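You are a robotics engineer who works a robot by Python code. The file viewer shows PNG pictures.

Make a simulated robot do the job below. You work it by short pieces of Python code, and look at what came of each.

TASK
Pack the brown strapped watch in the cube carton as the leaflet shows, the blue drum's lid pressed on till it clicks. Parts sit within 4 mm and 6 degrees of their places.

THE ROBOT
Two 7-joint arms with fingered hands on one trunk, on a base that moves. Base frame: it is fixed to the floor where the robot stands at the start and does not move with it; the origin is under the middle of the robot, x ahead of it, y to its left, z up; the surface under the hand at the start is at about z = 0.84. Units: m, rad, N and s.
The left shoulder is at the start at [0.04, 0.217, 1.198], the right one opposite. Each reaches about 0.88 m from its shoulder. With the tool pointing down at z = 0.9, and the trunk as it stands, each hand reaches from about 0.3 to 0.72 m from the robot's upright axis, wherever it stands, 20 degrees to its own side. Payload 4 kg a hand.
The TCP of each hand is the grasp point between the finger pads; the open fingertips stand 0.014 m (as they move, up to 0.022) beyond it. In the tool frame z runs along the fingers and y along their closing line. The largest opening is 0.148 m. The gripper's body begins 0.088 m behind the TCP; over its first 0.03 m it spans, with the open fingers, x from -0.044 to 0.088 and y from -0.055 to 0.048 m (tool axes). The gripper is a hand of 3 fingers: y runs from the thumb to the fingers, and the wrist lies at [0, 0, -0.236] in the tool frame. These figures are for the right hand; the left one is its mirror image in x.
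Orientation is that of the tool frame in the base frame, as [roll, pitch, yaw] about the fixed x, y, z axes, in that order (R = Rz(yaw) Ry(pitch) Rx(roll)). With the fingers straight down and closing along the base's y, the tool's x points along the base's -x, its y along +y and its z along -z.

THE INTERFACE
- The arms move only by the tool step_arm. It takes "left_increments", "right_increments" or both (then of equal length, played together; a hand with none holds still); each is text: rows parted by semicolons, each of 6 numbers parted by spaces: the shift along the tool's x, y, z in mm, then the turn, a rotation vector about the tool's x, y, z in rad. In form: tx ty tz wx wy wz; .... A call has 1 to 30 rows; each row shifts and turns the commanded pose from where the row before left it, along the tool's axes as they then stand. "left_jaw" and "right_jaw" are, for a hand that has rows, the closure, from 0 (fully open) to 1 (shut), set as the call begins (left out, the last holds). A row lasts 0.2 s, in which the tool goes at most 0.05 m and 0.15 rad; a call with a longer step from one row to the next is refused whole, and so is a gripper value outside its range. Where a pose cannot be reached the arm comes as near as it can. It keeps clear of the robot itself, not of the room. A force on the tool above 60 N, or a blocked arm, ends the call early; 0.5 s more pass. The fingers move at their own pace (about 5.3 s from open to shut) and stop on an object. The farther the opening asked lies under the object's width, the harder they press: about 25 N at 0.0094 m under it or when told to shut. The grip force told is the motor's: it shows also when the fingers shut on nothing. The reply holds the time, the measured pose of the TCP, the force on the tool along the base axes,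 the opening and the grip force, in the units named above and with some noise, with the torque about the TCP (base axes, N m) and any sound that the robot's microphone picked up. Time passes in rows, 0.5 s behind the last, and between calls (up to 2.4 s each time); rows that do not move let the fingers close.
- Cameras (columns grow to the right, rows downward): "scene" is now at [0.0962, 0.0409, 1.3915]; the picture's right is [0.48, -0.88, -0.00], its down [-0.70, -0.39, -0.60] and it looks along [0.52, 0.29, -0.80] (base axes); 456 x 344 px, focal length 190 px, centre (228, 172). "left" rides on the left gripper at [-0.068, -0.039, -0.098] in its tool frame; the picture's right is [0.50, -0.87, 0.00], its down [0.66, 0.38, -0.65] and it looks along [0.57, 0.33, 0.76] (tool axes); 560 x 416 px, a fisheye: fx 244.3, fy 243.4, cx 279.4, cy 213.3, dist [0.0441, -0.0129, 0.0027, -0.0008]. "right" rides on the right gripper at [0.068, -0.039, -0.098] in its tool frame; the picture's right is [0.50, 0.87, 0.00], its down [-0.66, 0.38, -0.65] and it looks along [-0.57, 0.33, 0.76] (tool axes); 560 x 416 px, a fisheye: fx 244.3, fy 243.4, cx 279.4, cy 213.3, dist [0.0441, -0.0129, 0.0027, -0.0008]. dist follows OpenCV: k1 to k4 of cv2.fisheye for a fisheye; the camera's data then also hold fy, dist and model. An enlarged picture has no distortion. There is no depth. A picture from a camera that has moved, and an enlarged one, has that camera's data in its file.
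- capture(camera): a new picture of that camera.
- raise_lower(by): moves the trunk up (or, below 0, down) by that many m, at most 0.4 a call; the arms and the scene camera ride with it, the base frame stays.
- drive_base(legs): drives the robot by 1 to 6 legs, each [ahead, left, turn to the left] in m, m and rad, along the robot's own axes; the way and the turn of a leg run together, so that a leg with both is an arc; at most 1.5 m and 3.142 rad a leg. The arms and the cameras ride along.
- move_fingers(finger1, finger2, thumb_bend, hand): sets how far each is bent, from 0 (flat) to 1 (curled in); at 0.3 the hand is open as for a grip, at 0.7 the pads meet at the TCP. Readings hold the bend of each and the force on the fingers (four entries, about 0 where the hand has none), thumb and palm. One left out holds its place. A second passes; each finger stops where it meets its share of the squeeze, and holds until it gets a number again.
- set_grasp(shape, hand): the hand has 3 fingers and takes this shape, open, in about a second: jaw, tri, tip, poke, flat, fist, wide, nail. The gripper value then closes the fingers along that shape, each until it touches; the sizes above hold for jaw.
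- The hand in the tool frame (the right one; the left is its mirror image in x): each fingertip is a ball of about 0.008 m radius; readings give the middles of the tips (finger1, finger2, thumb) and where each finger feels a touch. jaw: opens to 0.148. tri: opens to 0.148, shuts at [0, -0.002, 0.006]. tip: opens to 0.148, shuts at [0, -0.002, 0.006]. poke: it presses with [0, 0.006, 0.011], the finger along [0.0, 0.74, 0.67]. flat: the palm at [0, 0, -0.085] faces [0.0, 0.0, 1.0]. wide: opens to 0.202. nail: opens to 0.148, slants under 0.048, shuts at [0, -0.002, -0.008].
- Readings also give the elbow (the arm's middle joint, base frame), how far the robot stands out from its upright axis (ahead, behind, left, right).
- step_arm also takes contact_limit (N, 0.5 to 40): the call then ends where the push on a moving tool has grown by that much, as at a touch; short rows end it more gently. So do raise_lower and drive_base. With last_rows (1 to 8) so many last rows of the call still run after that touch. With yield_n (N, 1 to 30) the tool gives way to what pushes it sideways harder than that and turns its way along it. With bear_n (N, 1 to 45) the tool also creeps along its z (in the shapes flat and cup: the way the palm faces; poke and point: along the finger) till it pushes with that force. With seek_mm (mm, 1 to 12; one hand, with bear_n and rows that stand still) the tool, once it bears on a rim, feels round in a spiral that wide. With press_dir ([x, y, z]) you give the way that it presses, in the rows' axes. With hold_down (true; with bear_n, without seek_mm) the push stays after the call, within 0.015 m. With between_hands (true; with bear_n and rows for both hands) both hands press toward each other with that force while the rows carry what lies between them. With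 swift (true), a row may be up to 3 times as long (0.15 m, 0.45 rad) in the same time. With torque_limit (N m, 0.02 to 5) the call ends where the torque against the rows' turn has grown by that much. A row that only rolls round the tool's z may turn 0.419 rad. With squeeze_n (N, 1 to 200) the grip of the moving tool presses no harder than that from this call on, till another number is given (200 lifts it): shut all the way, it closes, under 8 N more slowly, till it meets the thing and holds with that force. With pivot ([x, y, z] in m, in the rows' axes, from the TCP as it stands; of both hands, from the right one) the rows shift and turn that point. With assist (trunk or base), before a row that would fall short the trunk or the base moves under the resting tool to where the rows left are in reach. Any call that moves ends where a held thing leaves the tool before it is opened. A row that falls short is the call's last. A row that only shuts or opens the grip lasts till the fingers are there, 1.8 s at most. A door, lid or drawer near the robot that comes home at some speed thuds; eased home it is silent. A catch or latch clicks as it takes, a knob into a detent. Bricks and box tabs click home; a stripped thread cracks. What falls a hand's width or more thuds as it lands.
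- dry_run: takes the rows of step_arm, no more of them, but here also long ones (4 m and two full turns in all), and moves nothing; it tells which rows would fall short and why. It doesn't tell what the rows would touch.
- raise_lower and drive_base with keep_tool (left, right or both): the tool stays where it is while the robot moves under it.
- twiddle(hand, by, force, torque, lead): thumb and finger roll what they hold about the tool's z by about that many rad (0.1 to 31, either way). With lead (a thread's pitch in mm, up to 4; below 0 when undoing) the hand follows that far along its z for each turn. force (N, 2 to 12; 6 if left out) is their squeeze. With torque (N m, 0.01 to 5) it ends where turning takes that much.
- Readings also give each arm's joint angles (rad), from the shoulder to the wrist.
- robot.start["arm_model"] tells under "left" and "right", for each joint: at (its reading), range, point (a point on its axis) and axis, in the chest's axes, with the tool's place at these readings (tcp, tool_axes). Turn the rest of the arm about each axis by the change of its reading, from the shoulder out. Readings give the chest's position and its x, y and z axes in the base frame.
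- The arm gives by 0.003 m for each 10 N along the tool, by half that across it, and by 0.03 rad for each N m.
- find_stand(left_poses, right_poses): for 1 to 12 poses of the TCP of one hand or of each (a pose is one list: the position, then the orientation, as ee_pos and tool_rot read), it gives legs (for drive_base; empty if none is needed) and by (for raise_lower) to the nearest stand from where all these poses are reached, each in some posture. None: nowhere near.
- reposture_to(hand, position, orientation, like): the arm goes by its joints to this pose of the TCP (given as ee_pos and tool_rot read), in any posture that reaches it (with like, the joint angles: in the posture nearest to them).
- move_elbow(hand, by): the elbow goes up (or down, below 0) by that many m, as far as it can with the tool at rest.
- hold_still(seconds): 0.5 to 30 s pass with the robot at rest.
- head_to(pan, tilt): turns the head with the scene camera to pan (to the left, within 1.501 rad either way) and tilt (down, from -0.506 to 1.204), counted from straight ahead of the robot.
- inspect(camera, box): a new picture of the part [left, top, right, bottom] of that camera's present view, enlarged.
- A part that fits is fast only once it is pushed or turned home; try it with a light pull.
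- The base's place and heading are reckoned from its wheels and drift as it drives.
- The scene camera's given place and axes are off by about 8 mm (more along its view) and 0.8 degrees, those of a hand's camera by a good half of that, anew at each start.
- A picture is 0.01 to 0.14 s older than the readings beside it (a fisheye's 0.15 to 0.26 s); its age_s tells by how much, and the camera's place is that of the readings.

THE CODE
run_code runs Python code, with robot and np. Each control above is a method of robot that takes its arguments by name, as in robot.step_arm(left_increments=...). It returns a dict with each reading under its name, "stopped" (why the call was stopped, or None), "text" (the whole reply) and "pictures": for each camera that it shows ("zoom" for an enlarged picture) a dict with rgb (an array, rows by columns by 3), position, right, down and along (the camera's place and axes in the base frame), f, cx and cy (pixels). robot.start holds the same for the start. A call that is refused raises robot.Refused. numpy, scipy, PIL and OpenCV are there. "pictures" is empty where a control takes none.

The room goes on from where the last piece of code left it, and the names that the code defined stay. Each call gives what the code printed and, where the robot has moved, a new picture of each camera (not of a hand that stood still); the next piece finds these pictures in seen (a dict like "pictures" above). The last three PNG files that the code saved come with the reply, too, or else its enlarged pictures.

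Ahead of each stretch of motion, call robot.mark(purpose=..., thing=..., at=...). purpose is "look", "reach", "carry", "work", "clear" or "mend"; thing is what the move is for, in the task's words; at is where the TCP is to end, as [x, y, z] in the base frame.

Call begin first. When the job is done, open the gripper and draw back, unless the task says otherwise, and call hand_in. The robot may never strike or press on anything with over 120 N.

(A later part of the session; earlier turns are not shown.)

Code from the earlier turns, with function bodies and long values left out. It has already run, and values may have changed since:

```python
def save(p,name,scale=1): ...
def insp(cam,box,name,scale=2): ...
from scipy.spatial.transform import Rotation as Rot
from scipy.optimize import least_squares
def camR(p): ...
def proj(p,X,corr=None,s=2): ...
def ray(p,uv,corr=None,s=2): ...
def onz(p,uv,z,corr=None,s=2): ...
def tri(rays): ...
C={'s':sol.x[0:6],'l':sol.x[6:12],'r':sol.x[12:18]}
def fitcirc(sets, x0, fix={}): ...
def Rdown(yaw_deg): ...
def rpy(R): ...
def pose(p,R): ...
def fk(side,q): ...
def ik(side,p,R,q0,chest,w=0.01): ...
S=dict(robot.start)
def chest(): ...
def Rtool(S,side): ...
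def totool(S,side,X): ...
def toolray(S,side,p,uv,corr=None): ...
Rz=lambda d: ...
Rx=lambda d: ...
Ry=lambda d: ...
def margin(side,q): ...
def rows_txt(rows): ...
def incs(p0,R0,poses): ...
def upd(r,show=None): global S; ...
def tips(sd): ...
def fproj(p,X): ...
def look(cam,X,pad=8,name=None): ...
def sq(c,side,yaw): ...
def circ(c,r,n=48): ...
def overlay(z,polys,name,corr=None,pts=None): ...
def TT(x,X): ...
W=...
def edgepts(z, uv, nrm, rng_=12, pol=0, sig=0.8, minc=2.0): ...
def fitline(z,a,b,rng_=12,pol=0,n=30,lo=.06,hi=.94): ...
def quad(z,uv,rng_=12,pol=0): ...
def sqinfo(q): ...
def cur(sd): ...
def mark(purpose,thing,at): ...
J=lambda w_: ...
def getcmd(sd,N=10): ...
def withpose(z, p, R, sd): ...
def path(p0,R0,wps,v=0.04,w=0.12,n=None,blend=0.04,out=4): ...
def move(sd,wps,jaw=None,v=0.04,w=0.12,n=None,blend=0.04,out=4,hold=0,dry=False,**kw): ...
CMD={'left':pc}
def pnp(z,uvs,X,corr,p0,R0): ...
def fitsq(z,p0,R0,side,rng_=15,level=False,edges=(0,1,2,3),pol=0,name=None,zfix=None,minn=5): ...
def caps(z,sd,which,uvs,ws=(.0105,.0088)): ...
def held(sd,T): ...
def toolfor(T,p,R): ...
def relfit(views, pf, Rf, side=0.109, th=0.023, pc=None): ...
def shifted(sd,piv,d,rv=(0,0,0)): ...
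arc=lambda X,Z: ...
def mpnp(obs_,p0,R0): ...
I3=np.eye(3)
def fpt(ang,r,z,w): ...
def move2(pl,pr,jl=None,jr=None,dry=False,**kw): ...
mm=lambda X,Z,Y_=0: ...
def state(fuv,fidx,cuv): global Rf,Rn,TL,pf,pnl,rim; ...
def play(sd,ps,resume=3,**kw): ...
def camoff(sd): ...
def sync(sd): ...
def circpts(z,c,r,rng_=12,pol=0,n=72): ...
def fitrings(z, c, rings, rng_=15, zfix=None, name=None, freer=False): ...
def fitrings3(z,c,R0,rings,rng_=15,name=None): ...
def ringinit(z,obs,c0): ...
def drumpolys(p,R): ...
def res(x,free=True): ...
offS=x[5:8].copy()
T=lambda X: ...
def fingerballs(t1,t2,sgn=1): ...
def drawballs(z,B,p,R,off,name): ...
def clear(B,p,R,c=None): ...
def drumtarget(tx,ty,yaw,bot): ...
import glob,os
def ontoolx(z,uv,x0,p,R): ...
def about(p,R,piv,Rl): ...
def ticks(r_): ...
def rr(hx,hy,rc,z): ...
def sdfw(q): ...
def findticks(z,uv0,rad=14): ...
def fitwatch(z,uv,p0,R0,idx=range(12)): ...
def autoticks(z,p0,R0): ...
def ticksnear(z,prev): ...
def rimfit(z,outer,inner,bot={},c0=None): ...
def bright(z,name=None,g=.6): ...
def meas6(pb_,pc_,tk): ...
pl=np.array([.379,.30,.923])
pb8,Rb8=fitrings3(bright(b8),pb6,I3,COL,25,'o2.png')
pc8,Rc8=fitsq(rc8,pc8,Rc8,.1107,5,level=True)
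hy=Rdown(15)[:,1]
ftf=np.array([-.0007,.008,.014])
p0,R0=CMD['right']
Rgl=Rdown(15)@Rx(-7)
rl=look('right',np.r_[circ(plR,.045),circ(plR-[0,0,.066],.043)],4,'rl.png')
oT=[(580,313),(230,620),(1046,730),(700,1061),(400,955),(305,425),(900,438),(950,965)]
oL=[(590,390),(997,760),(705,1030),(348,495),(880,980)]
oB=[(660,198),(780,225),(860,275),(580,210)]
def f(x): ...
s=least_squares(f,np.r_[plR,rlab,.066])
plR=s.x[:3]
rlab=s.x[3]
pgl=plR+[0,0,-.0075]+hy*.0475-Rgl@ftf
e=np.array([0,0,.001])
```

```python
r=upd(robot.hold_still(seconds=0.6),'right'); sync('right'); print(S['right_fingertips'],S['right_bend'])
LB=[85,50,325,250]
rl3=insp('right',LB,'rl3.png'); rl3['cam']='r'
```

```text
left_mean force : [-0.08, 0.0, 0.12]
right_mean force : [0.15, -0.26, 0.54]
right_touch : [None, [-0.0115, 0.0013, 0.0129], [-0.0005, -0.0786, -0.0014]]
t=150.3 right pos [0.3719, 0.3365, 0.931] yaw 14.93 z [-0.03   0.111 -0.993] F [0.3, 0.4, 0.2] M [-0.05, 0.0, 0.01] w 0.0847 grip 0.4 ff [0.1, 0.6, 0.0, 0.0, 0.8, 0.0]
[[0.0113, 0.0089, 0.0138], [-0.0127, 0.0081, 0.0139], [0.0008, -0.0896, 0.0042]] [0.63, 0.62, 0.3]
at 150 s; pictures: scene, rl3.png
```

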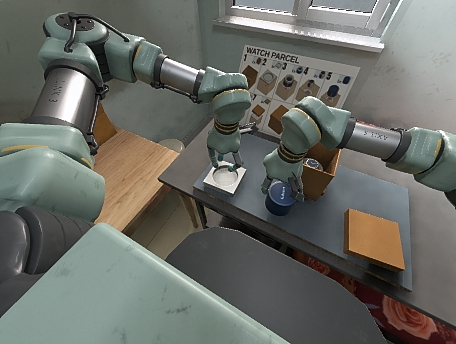

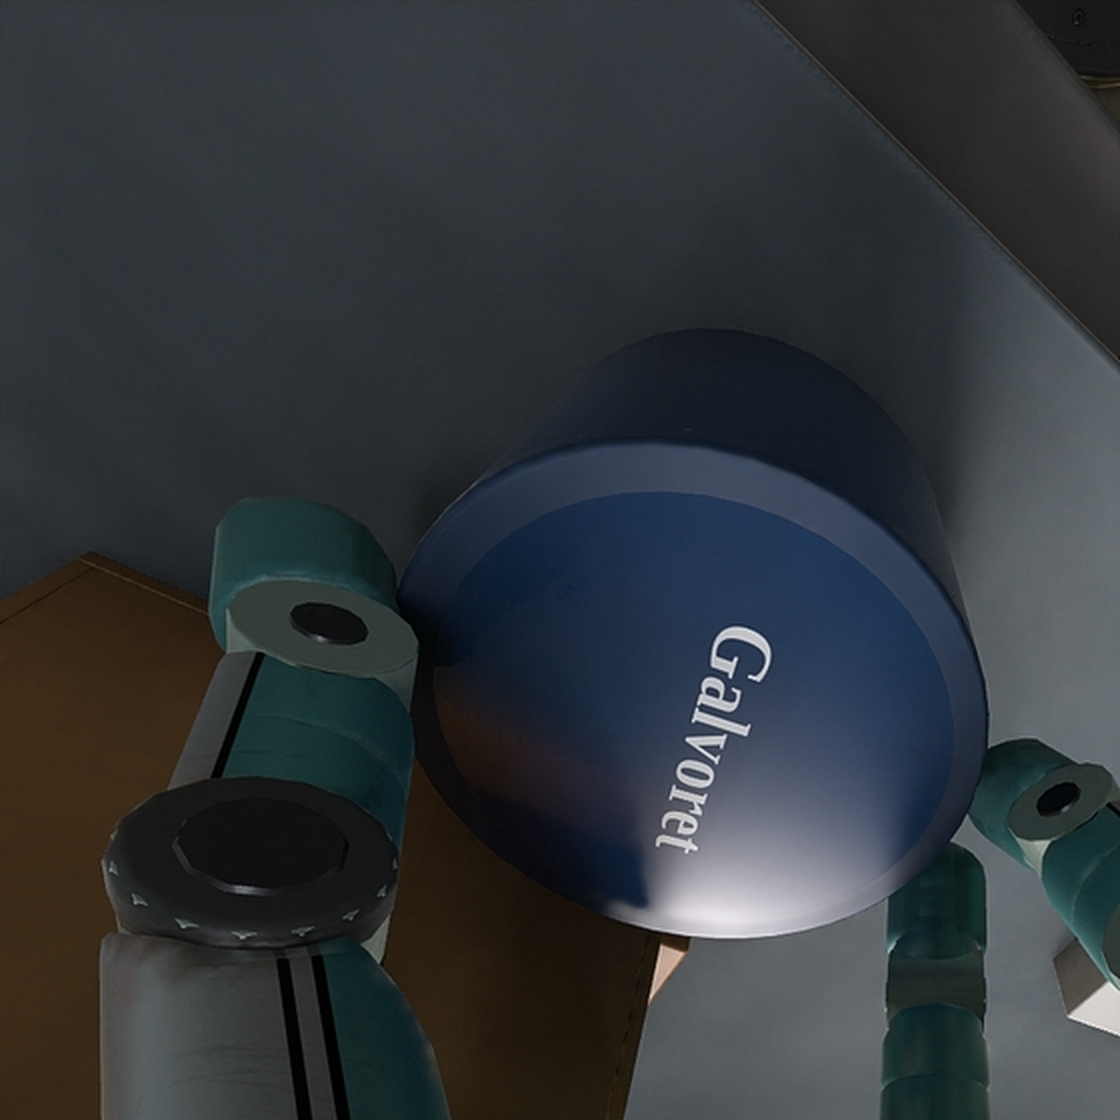

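```python
r=upd(robot.move_fingers(thumb_bend=0.345,hand='right'),'right'); sync('right'); print(S['right_fingertips'],S['right_bend'])
rl3=insp('right',LB,'rl3.png'); rl3['cam']='r'
sl2=look('scene',np.r_[circ(pl+[0,0,.03],.07),circ(pl-[0,0,.066],.05)],3,'sl.png')
```

```text
left_mean force : [0.18, -0.08, 0.1]
right_mean force : [-0.04, -0.22, 1.1]
right_touch : [[0.0098, 0.007, 0.0132], [-0.0121, 0.0077, 0.0143], [0.0006, -0.073, 0.0007]]
t=151.8 right pos [0.3713, 0.3363, 0.9304] yaw 14.89 z [-0.026  0.11  -0.994] F [0.0, 0.6, 1.7] M [-0.28, -0.07, -0.02] w 0.0797 grip 6.5 ff [2.2, 3.6, 0.1, 0.0, 7.4, 0.0]
[[0.0109, 0.0139, 0.0142], [-0.0132, 0.0127, 0.0139], [0.0002, -0.0802, 0.006]] [0.62, 0.61, 0.33]
at 152 s; pictures: scene, right, rl3.png, sl.png
```

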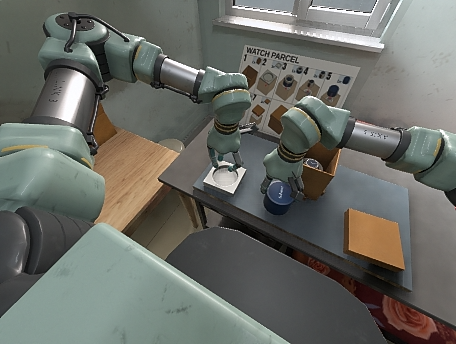

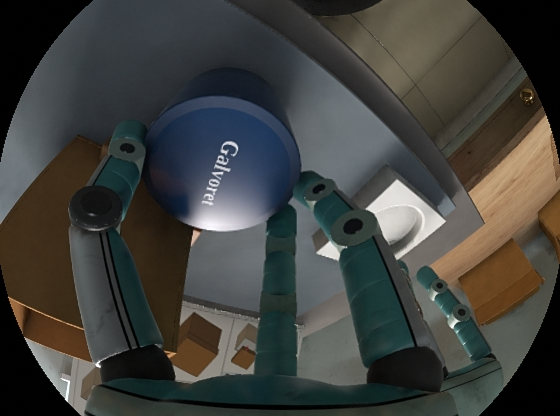

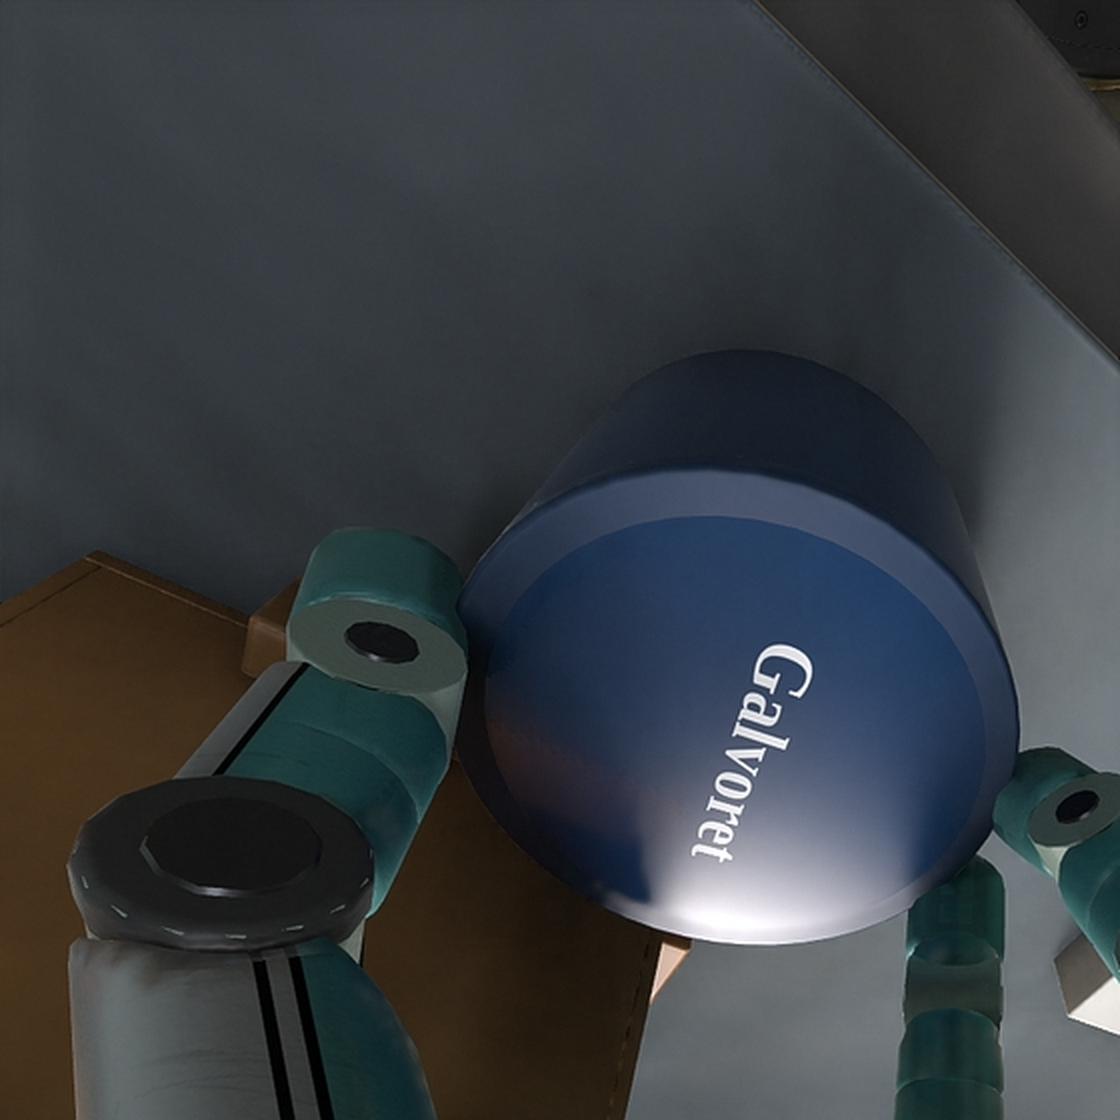

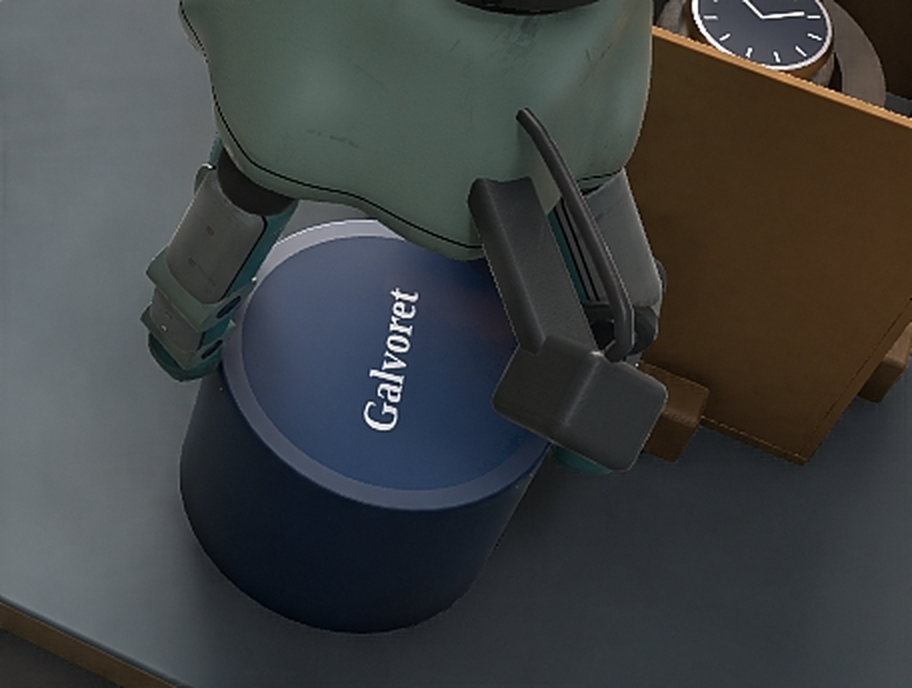

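```python
p,R=cur('right'); LT=(R.T@(plR+hy*.007-p),R.T@I3); print(LT[0])
Rp=Rdown(53.7)@Rx(-7)
pp=np.r_[pb8[:2]+[.0008,.001],pc8[2]+.066+.008]-Rp@LT[0]
p0,R0=CMD['right']
mark('carry','blue drum lid',pp-[0,0,.085])
ps=path(p0,R0,[(p0+[0,0,.006],R0)],n=1,blend=0,out=0)
ps+=path(*ps[-1],[(p0+[0,0,.05],R0),(p0+[.006,0,.158],Rdown(22)@Rx(-7)),(pp+[-.03,.004,.012],Rdown(47)@Rx(-7)),(pp,Rp)],.03,.1,None,.015,4)
print(np.array([q[0]+q[1]@LT[0]-[0,0,.066] for q in ps]))
r=play('right',ps+[ps[-1]]*2,resume=0); sync('right'); print(S['right_fingertips'])
rl3=insp('right',[85,20,325,250],'rl3.png'); rl3['cam']='r'
sl3=look('scene',np.r_[sq(W['carton'],.1165,8.6),circ([.505,.275,1.07],.045)],4,'sl.png')
```

```text
[-0.0001 -0.0317  0.0046]
[[0.3792 0.3063 0.8618]
 [0.3792 0.3063 0.8724]
 [0.3792 0.3063 0.8937]
 [0.3806 0.3065 0.9212]
 [0.3831 0.3067 0.9488]
 [0.3855 0.3071 0.9763]
 [0.3882 0.3073 1.0034]
 [0.401  0.303  1.0139]
 [0.4201 0.296  1.014 ]
 [0.4391 0.2893 1.0141]
 [0.4578 0.2828 1.0142]
 [0.4771 0.2769 1.0135]
 [0.4931 0.2752 1.0089]
 [0.5038 0.2748 1.0049]
 [0.5091 0.2747 1.003 ]
 [0.5107 0.2746 1.0024]]
left_mean force : [0.4, 0.08, 0.24]
right_mean force : [-0.17, -0.25, -0.35]
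right_touch : [[0.0105, 0.0086, 0.0127], [-0.0119, 0.0066, 0.0141], [0.0007, -0.0725, 0.0034]]
right joints allow a turn about the tool's z of : [2.094, -4.189]
t=155.4 right pos [0.4861, 0.2916, 1.076] yaw 53.64 z [-0.093  0.075 -0.993] F [0.0, 0.4, 0.4] M [0.03, 0.0, 0.02] w 0.0796 grip 7.0 ff [2.7, 3.9, 0.1, 0.1, 6.6, 0.0]
   meas-target [ 0.0003 -0.0012 -0.0007]
[[0.0109, 0.0139, 0.0142], [-0.0132, 0.0127, 0.0139], [0.0, -0.0805, 0.0068]]
at 155 s; pictures: scene, right, rl3.png, sl.png
```

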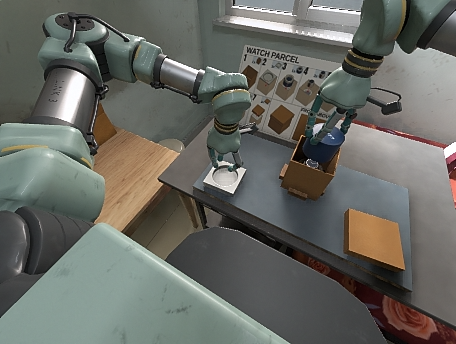

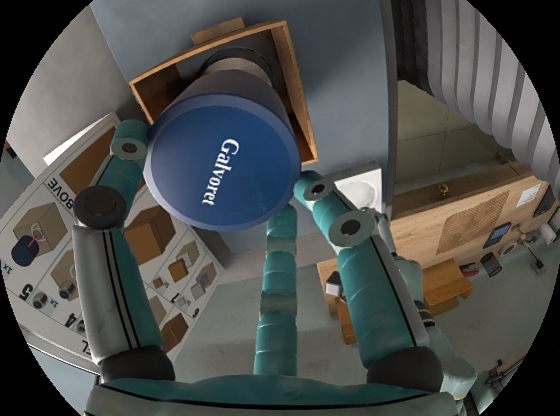

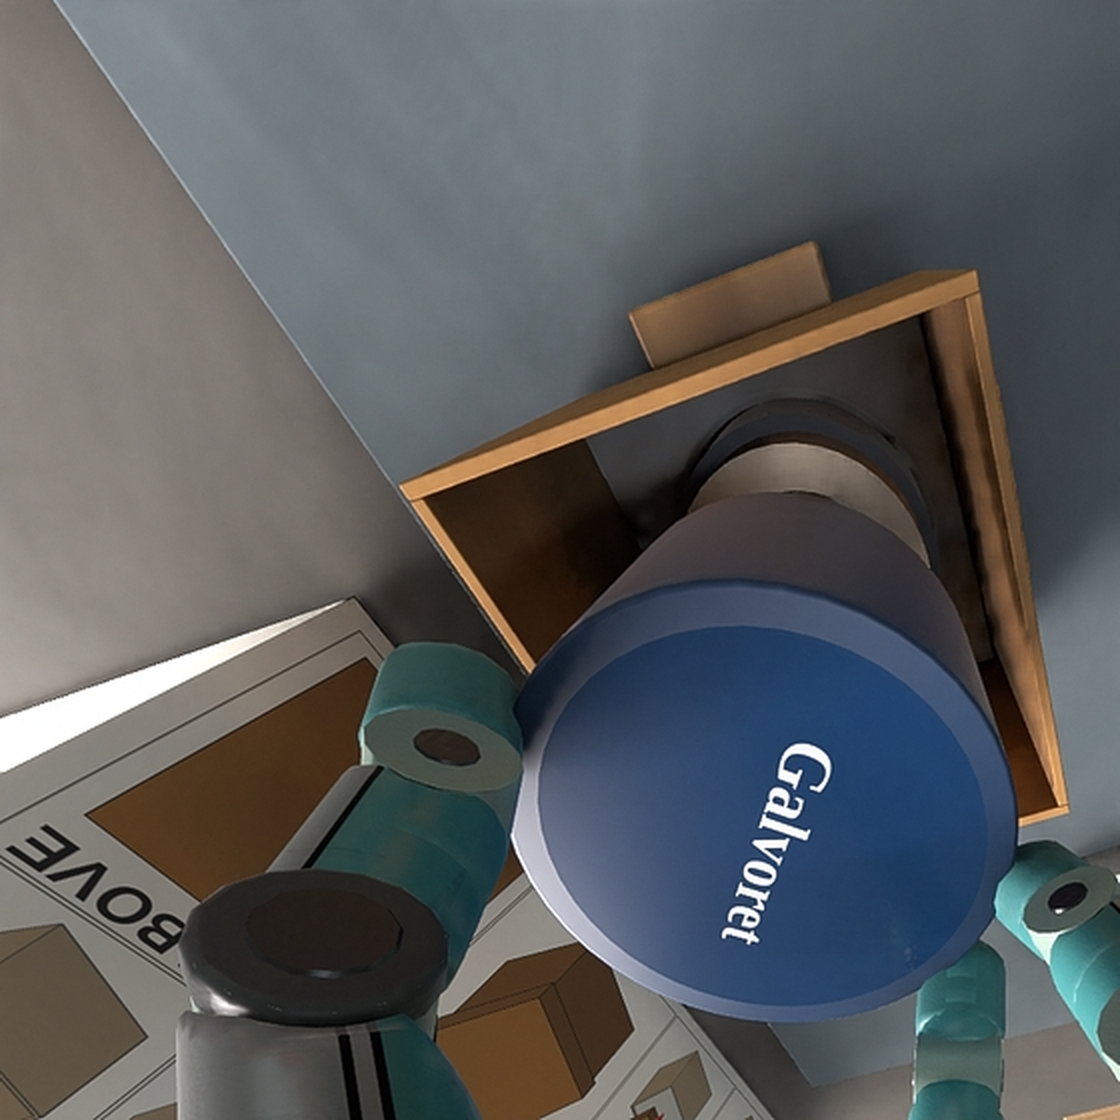

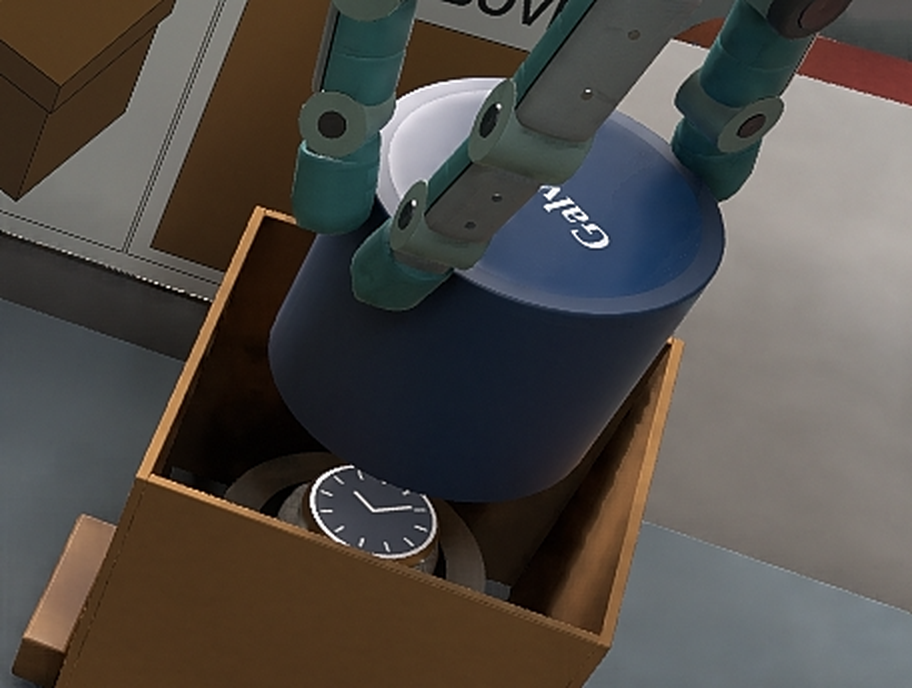

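```python
NAMES=['NL','NR','FR','FL']
def ringres(z,uvs,c,R,dz,r_,off):
    corr=C[z['cam']]; cc=(ray(z,(0,0),corr)[0]-c-off)@R
    d=np.array([ray(z,u,corr)[1] for u in uvs])@R; X=cc+d*((dz-cc[2])/d[:,2])[:,None]
    Xn=X.copy(); Xn[:,:2]*=(r_/np.hypot(X[:,0],X[:,1]))[:,None]
    tang=np.stack([-Xn[:,1],Xn[:,0],0*Xn[:,0]],1)*.01
    u0=np.atleast_2d(proj(z,Xn@R.T+c+off,corr)); u1=np.atleast_2d(proj(z,(Xn+tang)@R.T+c+off,corr)); t=u1-u0; t/=np.linalg.norm(t,axis=1)[:,None]
    dd=np.array(uvs)-u0; return dd[:,0]*t[:,1]-dd[:,1]*t[:,0]
def snap(z,uvs,c,R,dz,r_,off,rng=4,span=7):
    corr=C[z['cam']]; cc=(ray(z,(0,0),corr)[0]-c-off)@R
    d=np.array([ray(z,u,corr)[1] for u in uvs])@R; X=cc+d*((dz-cc[2])/d[:,2])[:,None]; out=[]
    for x_,u in zip(X,uvs):
        a=np.arctan2(x_[1],x_[0])+np.radians(np.linspace(-span,span,5)); rr_=np.hypot(*x_[:2])
        P=np.stack([rr_*np.cos(a),rr_*np.sin(a),0*a+dz],1)@R.T+c+off; uv=proj(z,P,corr); t=np.gradient(uv,axis=0); t/=np.linalg.norm(t,axis=1)[:,None]
        e=edgepts(z,uv,np.stack([-t[:,1],t[:,0]],1),rng,0,minc=1.5)[0]; out+=list(e) if len(e)>=3 else [np.array(u,float)]
    return out
def lidfit(views,pl0,pc0,pb0,hfix=None,bfix=None,draw=True):
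    def un(x): return x[:3],Rot.from_rotvec([x[3],x[4],0]).as_matrix(),x[5],x[6:9],x[9],x[10:13]
    def rings(x):
        pl_,Rl_,h,pc_,yc,pb_=un(x); return dict(T=(pl_,Rl_,-.001,.0411),L=(pl_,Rl_,0,rlab),B=(pl_,Rl_,-h,.0411),C=(pb_,I3,0,.0373),S=(pb_,I3,-.02,.0412))
    def f(x):
        pl_,Rl_,h,pc_,yc,pb_=un(x); o=[]; RG=rings(x)
        for i,(z,D) in enumerate(views):
            off=x[10+3*i:13+3*i] if i else np.zeros(3)
            for k,u in D.items():
                if k in RG: o+=list(ringres(z,u,*RG[k],off)*.6)
                else: o+=list(proj(z,sq(pc_+off-[0,0,.135*(k[0]=='b')],.1107 if k[0]=='i' else .1165,yc)[NAMES.index(k[1:])],C[z['cam']])-u)
        o+=[(pb_[2]-pc_[2]+.0593)*3000]
        if hfix: o+=[(h-hfix)*1e4]
        if bfix is not None: o+=list(((pb_-pc_)@Rc8)[:2]*3000-np.array(bfix)*3)
        return np.array(o)
    x=np.r_[pl0,0,0,.065,pc0,8.7,pb0,np.tile(offS,len(views)-1)]; xs=np.r_[[1e-3]*3,.01,.01,[1e-3]*4,1,[1e-3]*(3*len(views))]
    x=least_squares(f,x,x_scale=xs,loss='soft_l1').x; RG=rings(x)
    views=[(z,{k:(snap(bright(z),u,*RG[k],x[10+3*i:13+3*i] if i else np.zeros(3)) if k in RG else u) for k,u in D.items()}) for i,(z,D) in enumerate(views)]
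    s=least_squares(f,x,x_scale=xs,loss='cauchy'); x=s.x; pl_,Rl_,h,pc_,yc,pb_=un(x); RG=rings(x)
    print('rms %.2f h %.4f'%(np.sqrt(np.mean(s.fun**2)),h),'carton',pc_,yc,'off',x[13:]); print('lid axis(carton)',Rl_[:,2]@Rc8,'top',(pl_-pc_)@Rc8*1000,'bottom',(pl_-Rl_[:,2]*h-pc_)@Rc8*1000,'collar',(pb_-pc_)@Rc8*1000)
    if draw:
        for i,(z,D) in enumerate(views):
            off=x[10+3*i:13+3*i] if i else 0
            overlay(bright(z),[circ([0,0,dz],r_,72)@R_.T+c+off for k,(c,R_,dz,r_) in RG.items() if k in D]+[sq(pc_+off,.1165,yc)],'o%d.png'%(i+1),C[z['cam']],np.concatenate([np.array(u) for k,u in D.items() if k in RG]))
    return pl_,Rl_,h,pc_,pb_
VR=dict(oNR=(977,270),oFR=(401,486),oNL=(1069,812),iNR=(965,296),iFR=(424,497),iNL=(1055,807),T=[(735,578),(1018,810),(800,1022),(522,870),(600,977),(900,637)],L=[(745,626),(539,790),(800,1007),(987,830),(600,940)],B=[(795,492),(710,507),(880,523),(915,552)],C=[(795,443),(720,467),(870,470),(698,497),(915,525)])
VS=dict(oNL=(135,476),oNR=(610,646),oFR=(684,342),oFL=(258,207),iNL=(151,474),iNR=(601,633),T=[(470,78),(724,245),(620,314),(520,297),(645,126)],B=[(269,355),(485,502),(320,440),(410,488),(540,490)],C=[(300,452),(235,484),(484,570),(460,522)])
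pl9,Rl9,h9,pc9,pb9=lidfit([(rl3,VR),(sl3,VS)],held('right',LT)[0],pc8,pb8)
```

```text
rms 1.57 h 0.0671 carton [0.5113 0.277  0.9933] 8.837863712601512 off [-0.0005 -0.0026 -0.0044]
lid axis(carton) [ 0.0143 -0.0531  0.9985] top [ 0.8469 -2.3964 76.3976] bottom [-0.1117  1.1657  9.406 ] collar [  0.1289  -1.2376 -59.5076]
at 155 s; pictures: o1.png, o2.png
```

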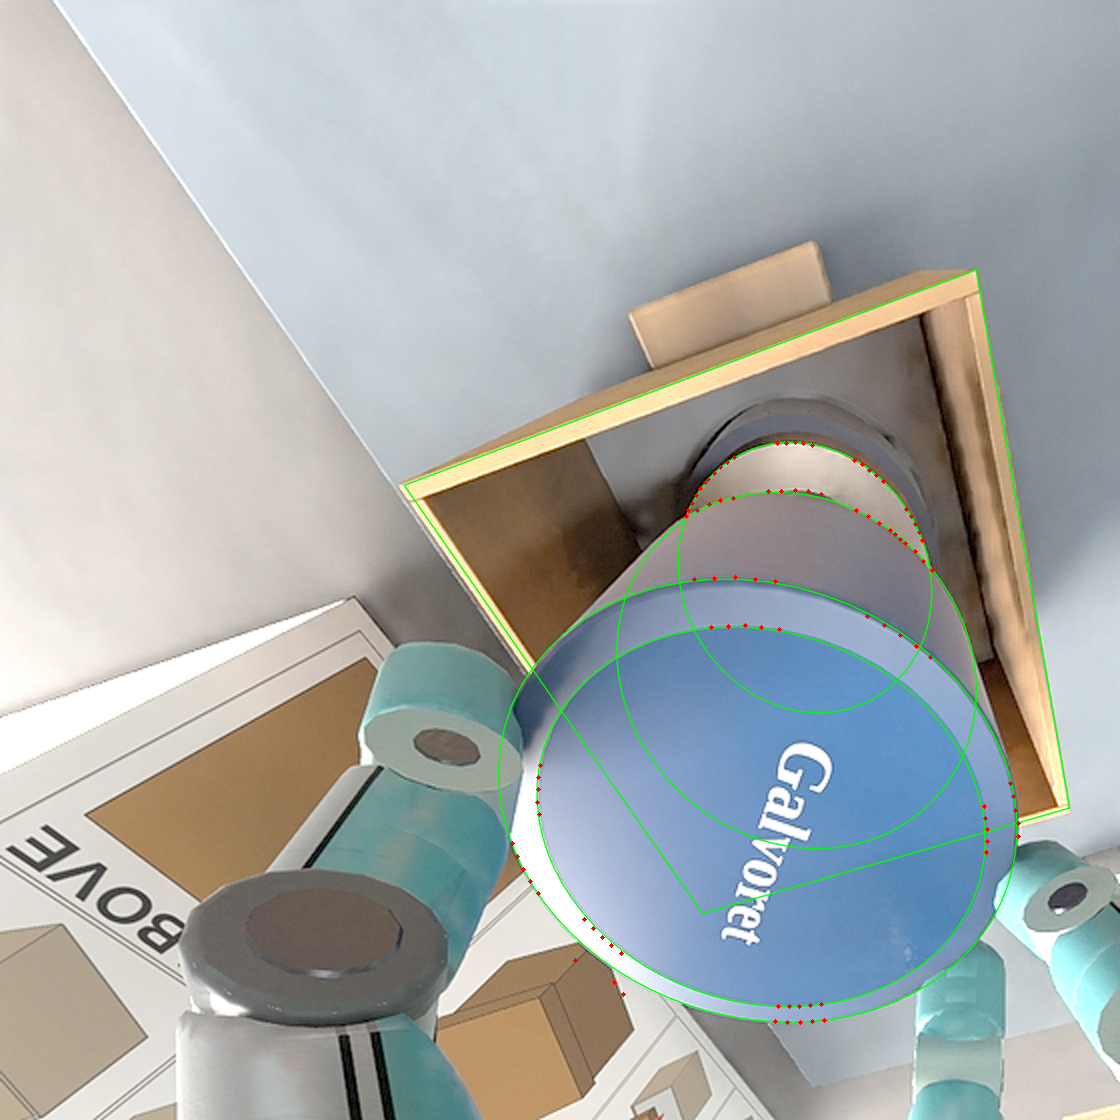

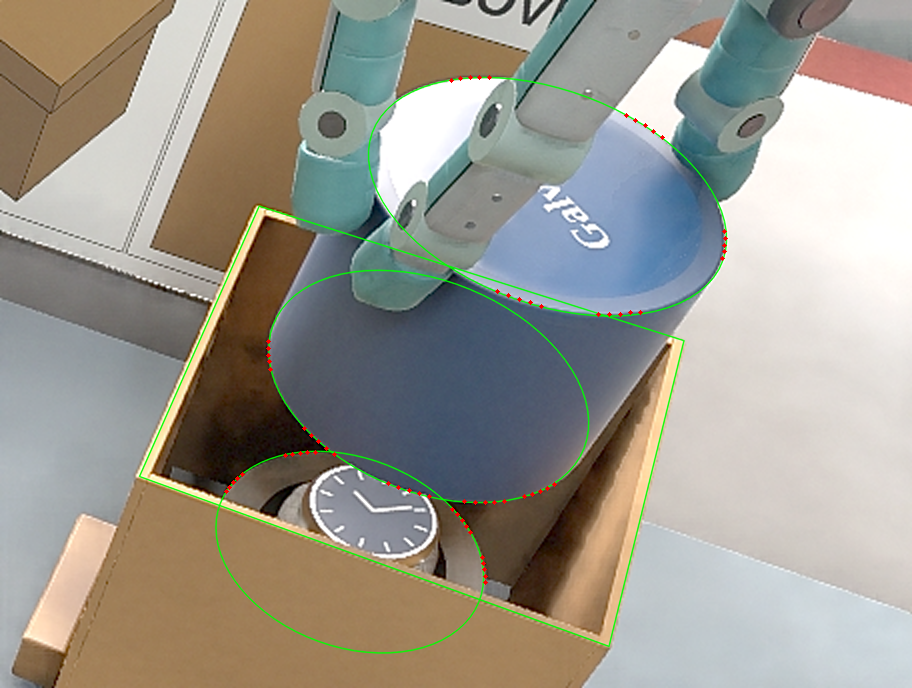

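```python
p,R=cur('right'); LT=(R.T@(pl9-p),R.T@Rl9); hl=.0667
e=CMD['right'][0]-p; eR=CMD['right'][1]@R.T; print(e)
def upright(Rx_):
    v=np.cross(Rx_[:,2],[0,0,1]); return Rot.from_rotvec(v).as_matrix()@Rx_
col=pc9+Rc8@np.array([.00025,-.0015,-.0594])
pp,Rp=toolfor(LT,col+[0,0,hl+.003],upright(Rl9)); print(pp,Rp[:,2])
t1,t2,t3=[np.array(t) for t in S['right_fingertips']]; HB3=np.r_[fingerballs(t1,t2),[np.r_[t3,.0085],[0,-.079,-.016,.011]]]
for dz in(0,-.01,-.023): print(np.round(clear(HB3,pp+[0,0,dz],Rp,pc9)*1000,0))
mark('carry','blue drum lid',pp-[0,0,.02])
r=move('right',[(pp+e+[0,0,.03],eR@Rp),(pp+e,eR@Rp)],v=.016,w=.03,blend=.01,hold=3); sync('right'); print(cur('right')[0]-pp)
rl4=insp('right',[60,30,370,270],'rl4.png'); rl4['cam']='r'
sl4=look('scene',np.r_[sq(W['carton'],.1165,8.6),circ([.505,.275,1.01],.045)],4,'sl.png')
```

```text
[-0.0008 -0.0009 -0.0004]
[0.4857 0.2948 1.0095] [-0.0713  0.0241 -0.9972]
[ 6. 10. 15. 28. 40. 53. 62. 72. 82. 91.  7. 10. 15. 27. 40. 52. 61. 71. 81. 90. 12. 22.]
[ 6.  5.  7. 18. 31. 43. 52. 62. 72. 81.  7.  5.  7. 18. 30. 42. 51. 61. 71. 80. 12. 15.]
[ 6.  4.  2.  7. 18. 30. 40. 49. 59. 68.  7.  5.  3.  7. 17. 29. 38. 48. 58. 67. 12. 10.]
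left_mean force : [-0.16, -0.14, -0.14]
right_mean force : [-0.18, 0.27, -0.45]
right_touch : [[0.0096, 0.0089, 0.0119], [-0.0118, 0.0073, 0.0132], [0.0, -0.0731, 0.0032]]
right joints allow a turn about the tool's z of : [1.745, -4.363]
t=157.7 right pos [0.4849, 0.2936, 1.0083] yaw 53.51 z [-0.075  0.028 -0.997] F [-1.0, 0.4, 0.5] M [-0.02, 0.01, -0.04] w 0.0796 grip 6.4 ff [2.6, 3.9, 0.0, 0.1, 6.7, 0.1]
   rows 11 meas-target [-0.     -0.0003 -0.0008]
[ 0.0019 -0.0011 -0.0015]
at 158 s; pictures: scene, right, rl4.png, sl.png
```

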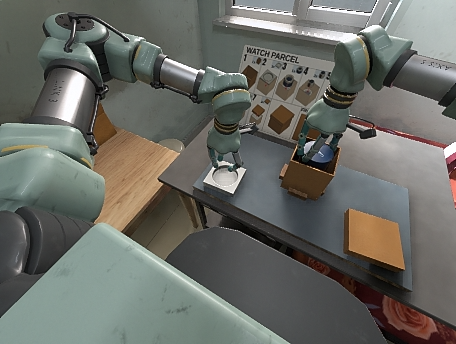

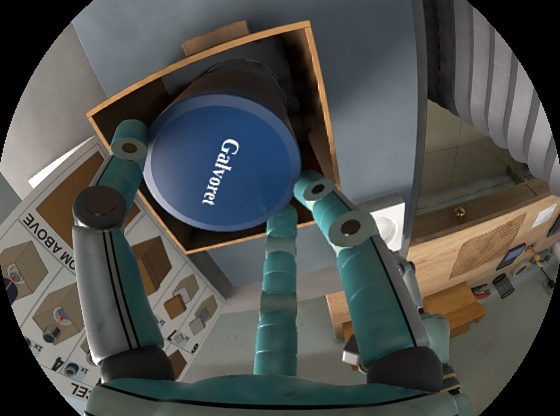

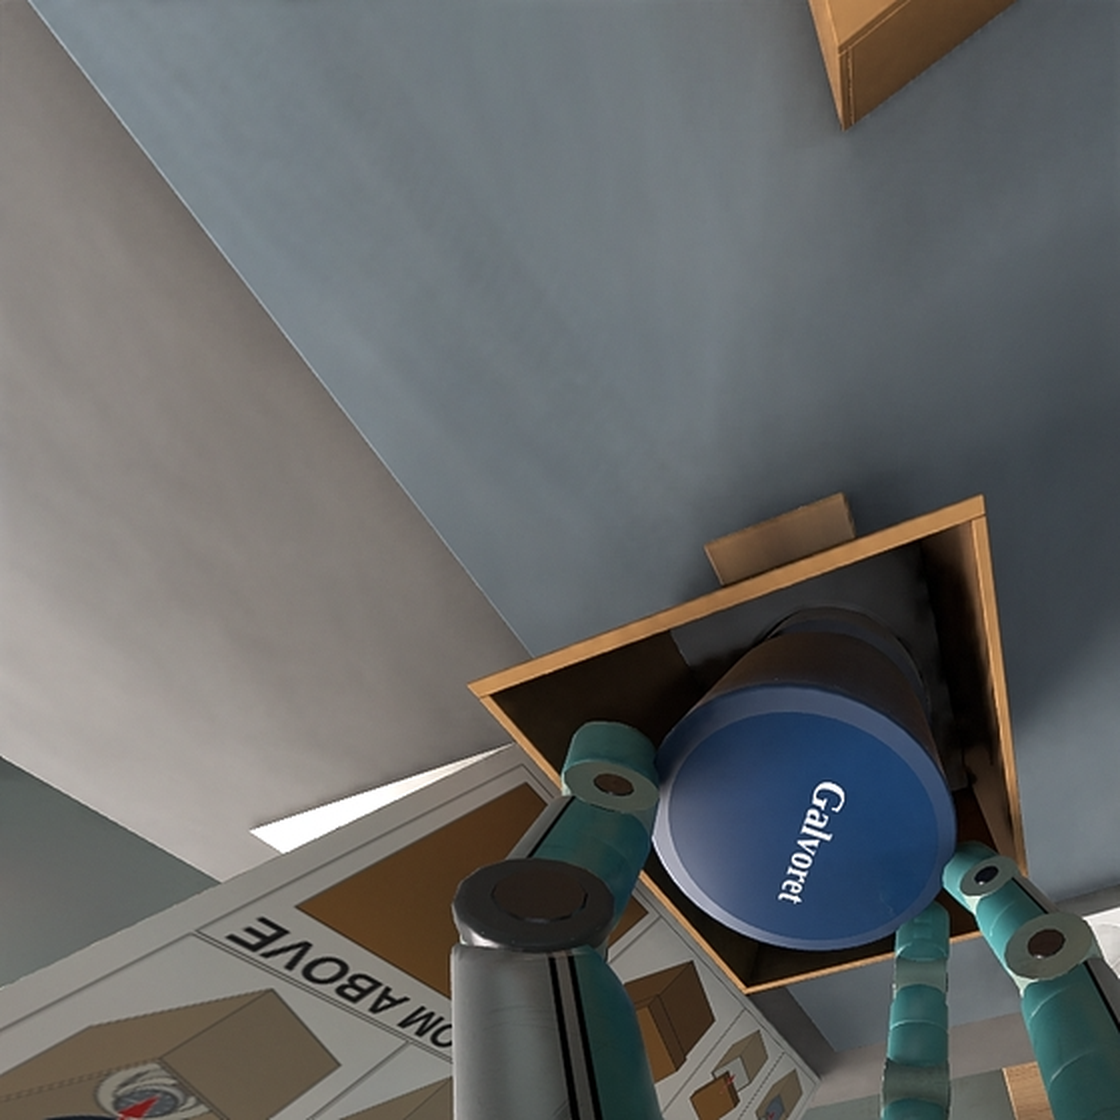

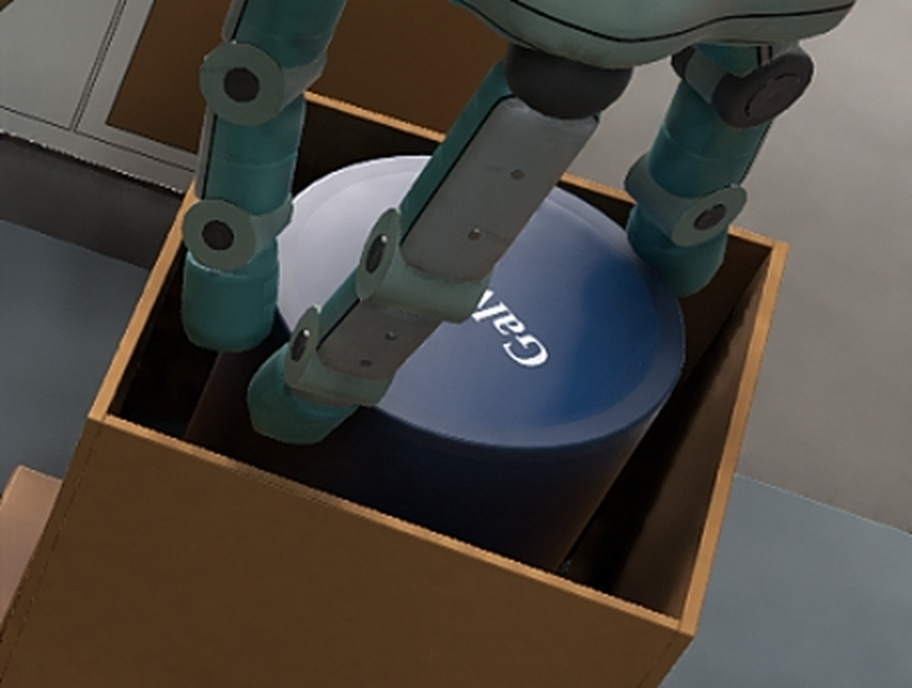

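```python
pcA,RcA=rimfit(rl4,dict(NR=(983,495),FR=(468,685),FL=(745,994)),dict(NR=(972,517),FR=(491,695),FL=(749,987)))
pcA,RcA=fitsq(rl4,pcA,RcA,.1107,4,level=True)
plA,RlA=held('right',LT)
z_=insp('right',[85,20,325,250],'rl3.png'); z_['cam']='r'; plA2,RlA2=fitrings3(z_,plA,RlA,[(0,rlab,0),(-.001,.0411,0)],5)
print('bottom',(plA-RlA[:,2]*hl-pcA)@Rc8*1000,'top',(plA-pcA)@Rc8*1000,(plA2-pcA)@Rc8*1000,RlA[:,2])
zb=insp('right',[190,45,310,135],'zb.png'); zb['cam']='r'; bright(zb,'zb.png',.45)
colA=pcA+Rc8@np.array([.00025,-.0015,-.0594])
overlay(bright(zb,None,.45),[circ([0,0,-hl],.0411,72)@RlA.T+plA,circ(colA-[0,0,.02],.0412,72)],'o1.png',C['r']); os.remove('rl3.png')
```

```text
rim [0.5111 0.2755 0.9924 8.8542] [ 0.6 -1.7 -0.2  0.2  0.7 -0.8 -0.6  2.  -0.  -0.1 -0.5  0.3]
sq [0.5114 0.2755 0.9929] rpy [0.   0.   8.75] rms 0.31 [(0, 35), (1, 40), (2, 29), (3, 27)]
rings3 [0.5134 0.2745 1.002 ] axis [-0.0089 -0.0049  0.9999] tilt 0.6 inl 116 / 139
bottom [  1.9159  -1.1202 -57.5586] top [ 2.009  -1.3351  9.141 ] [ 1.7457 -1.2847  9.0756] [ 0.0019 -0.003   1.    ]
at 158 s; pictures: zb.png, o1.png
```

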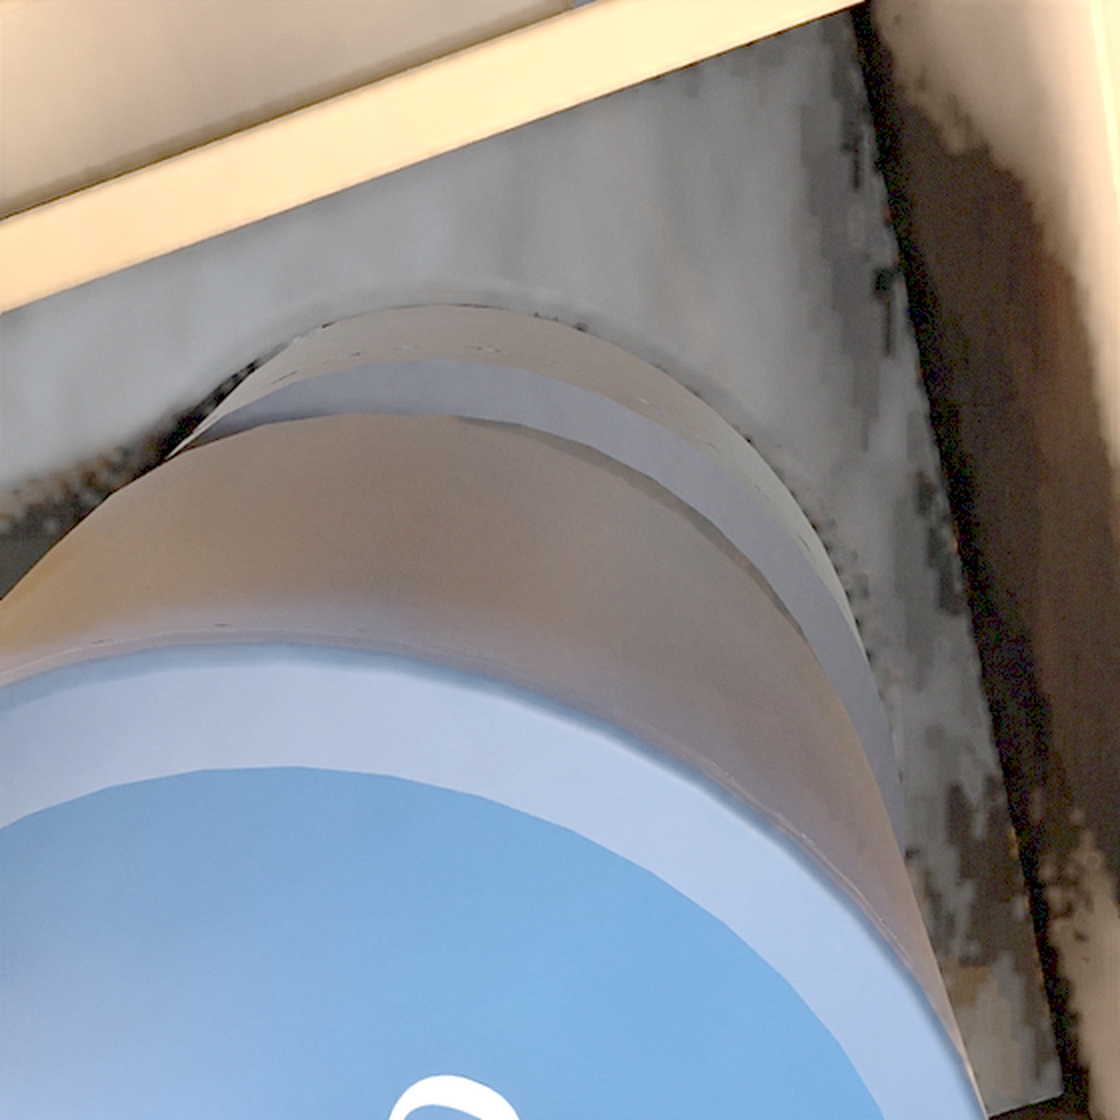

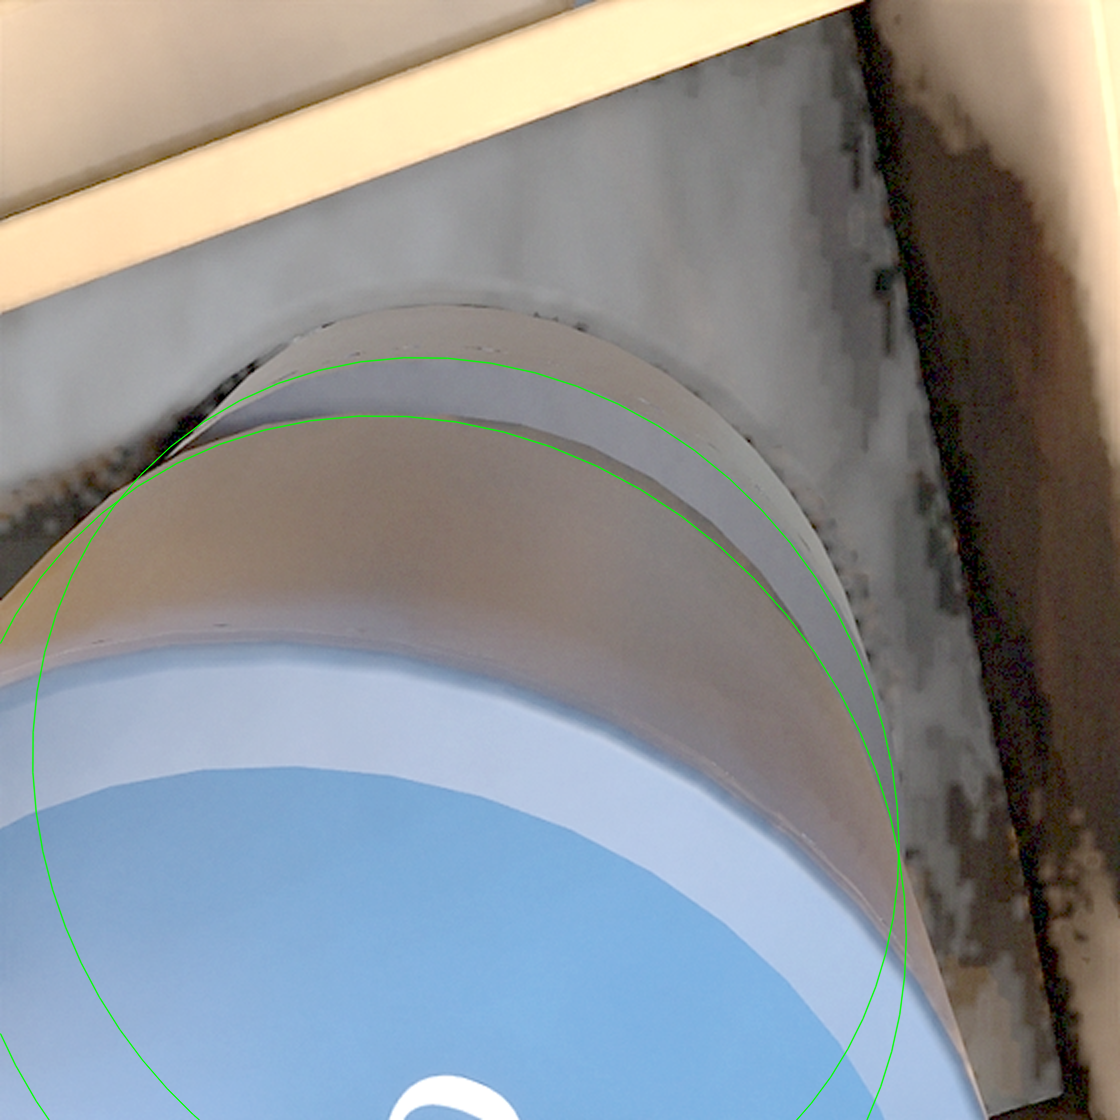

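```python
def lidnow(pc_):
    sync('right'); z=insp('right',[60,10,370,270],'rl4.png'); z['cam']='r'
    pc_,Rc_=fitsq(z,pc_,Rc8,.1107,7,level=True,name='o2.png'); pc_,Rc_=fitsq(z,pc_,Rc8,.1107,4,level=True,name='o2.png')
    z_=insp('right',[85,20,325,250],'rl3.png'); z_['cam']='r'; a,Ra=held('right',LT); b,Rb_=fitrings3(z_,a,Ra,[(0,rlab,0),(-.001,.0411,0)],7)
    print('held: bottom',(a-Ra[:,2]*hl-pc_)@Rc8*1000,'top',(a-pc_)@Rc8*1000,'seen top',(b-pc_)@Rc8*1000)
    zb=insp('right',[190,35,310,135],'zb.png'); zb['cam']='r'
    overlay(bright(zb,None,.45),[circ([0,0,-hl],.0411,72)@Ra.T+a,circ(pc_+Rc8@np.array([0,-.0015,-.0794]),.0412,72)],'o1.png',C['r'])
    for n in('rl4.png','rl3.png','zb.png'): os.remove(n)
    return pc_,b,Rb_
p0,R0=CMD['right']; a=p0+mm(-2,0,-.3)
ps=path(p0,R0,[(a,R0)],n=2,blend=0,out=0)+path(a,R0,[(a-[0,0,.009],R0)],n=7,blend=0,out=0)
r=play('right',ps+[ps[-1]]*2,resume=0,contact_limit=2.5); print(r['text'][-200:])
pcA,plA,RlA=lidnow(pcA)
```

```text
left_mean force : [0.09, -0.15, 0.01]
right_mean force : [0.06, -0.09, -0.08]
right_touch : [[0.0101, 0.008, 0.0128], [-0.0123, 0.007, 0.0142], [-0.0005, -0.0726, 0.0035]]
right joints allow a turn about the tool's z of : [1.745, -4.363]
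t=160.1 right pos [0.4843, 0.2938, 0.9995] yaw 53.40 z [-0.073  0.028 -0.997] F [-0.1, -0.2, -0.4] M [0.0, 0.0, 0.04] w 0.0796 grip 7.1 ff [2.6, 3.8, 0.0, 0.1, 6.7, 0.0]
   meas-target [ 0.0013  0.0005 -0.0006]
tands out: [0.6, 0.276, 0.531, 0.304]
chest position: [-0.0283, 0.2004, 1.1995]
chest axes: [[0.9889, 0.1482, -0.0049], [-0.1482, 0.989, -0.0012], [0.0047, 0.0019, 1.0]]
head pan, tilt: [0.504, 0.925]
sq [0.5091 0.2754 0.994 ] rpy [0.   0.   8.72] rms 0.38 [(0, 19), (1, 40), (2, 29), (3, 31)]
sq [0.5091 0.2754 0.994 ] rpy [0.   0.   8.71] rms 0.35 [(0, 23), (1, 40), (2, 29), (3, 31)]
rings3 [0.509  0.2738 0.994 ] axis [-0.0105 -0.006   0.9999] tilt 0.7 inl 117 / 136
held: bottom [ -0.1846  -1.4101 -66.5971] top [-0.1443 -1.6442  0.1025] seen top [-0.3966 -1.5632 -0.0249]
at 160 s; pictures: scene, right, o2.png, o1.png
```

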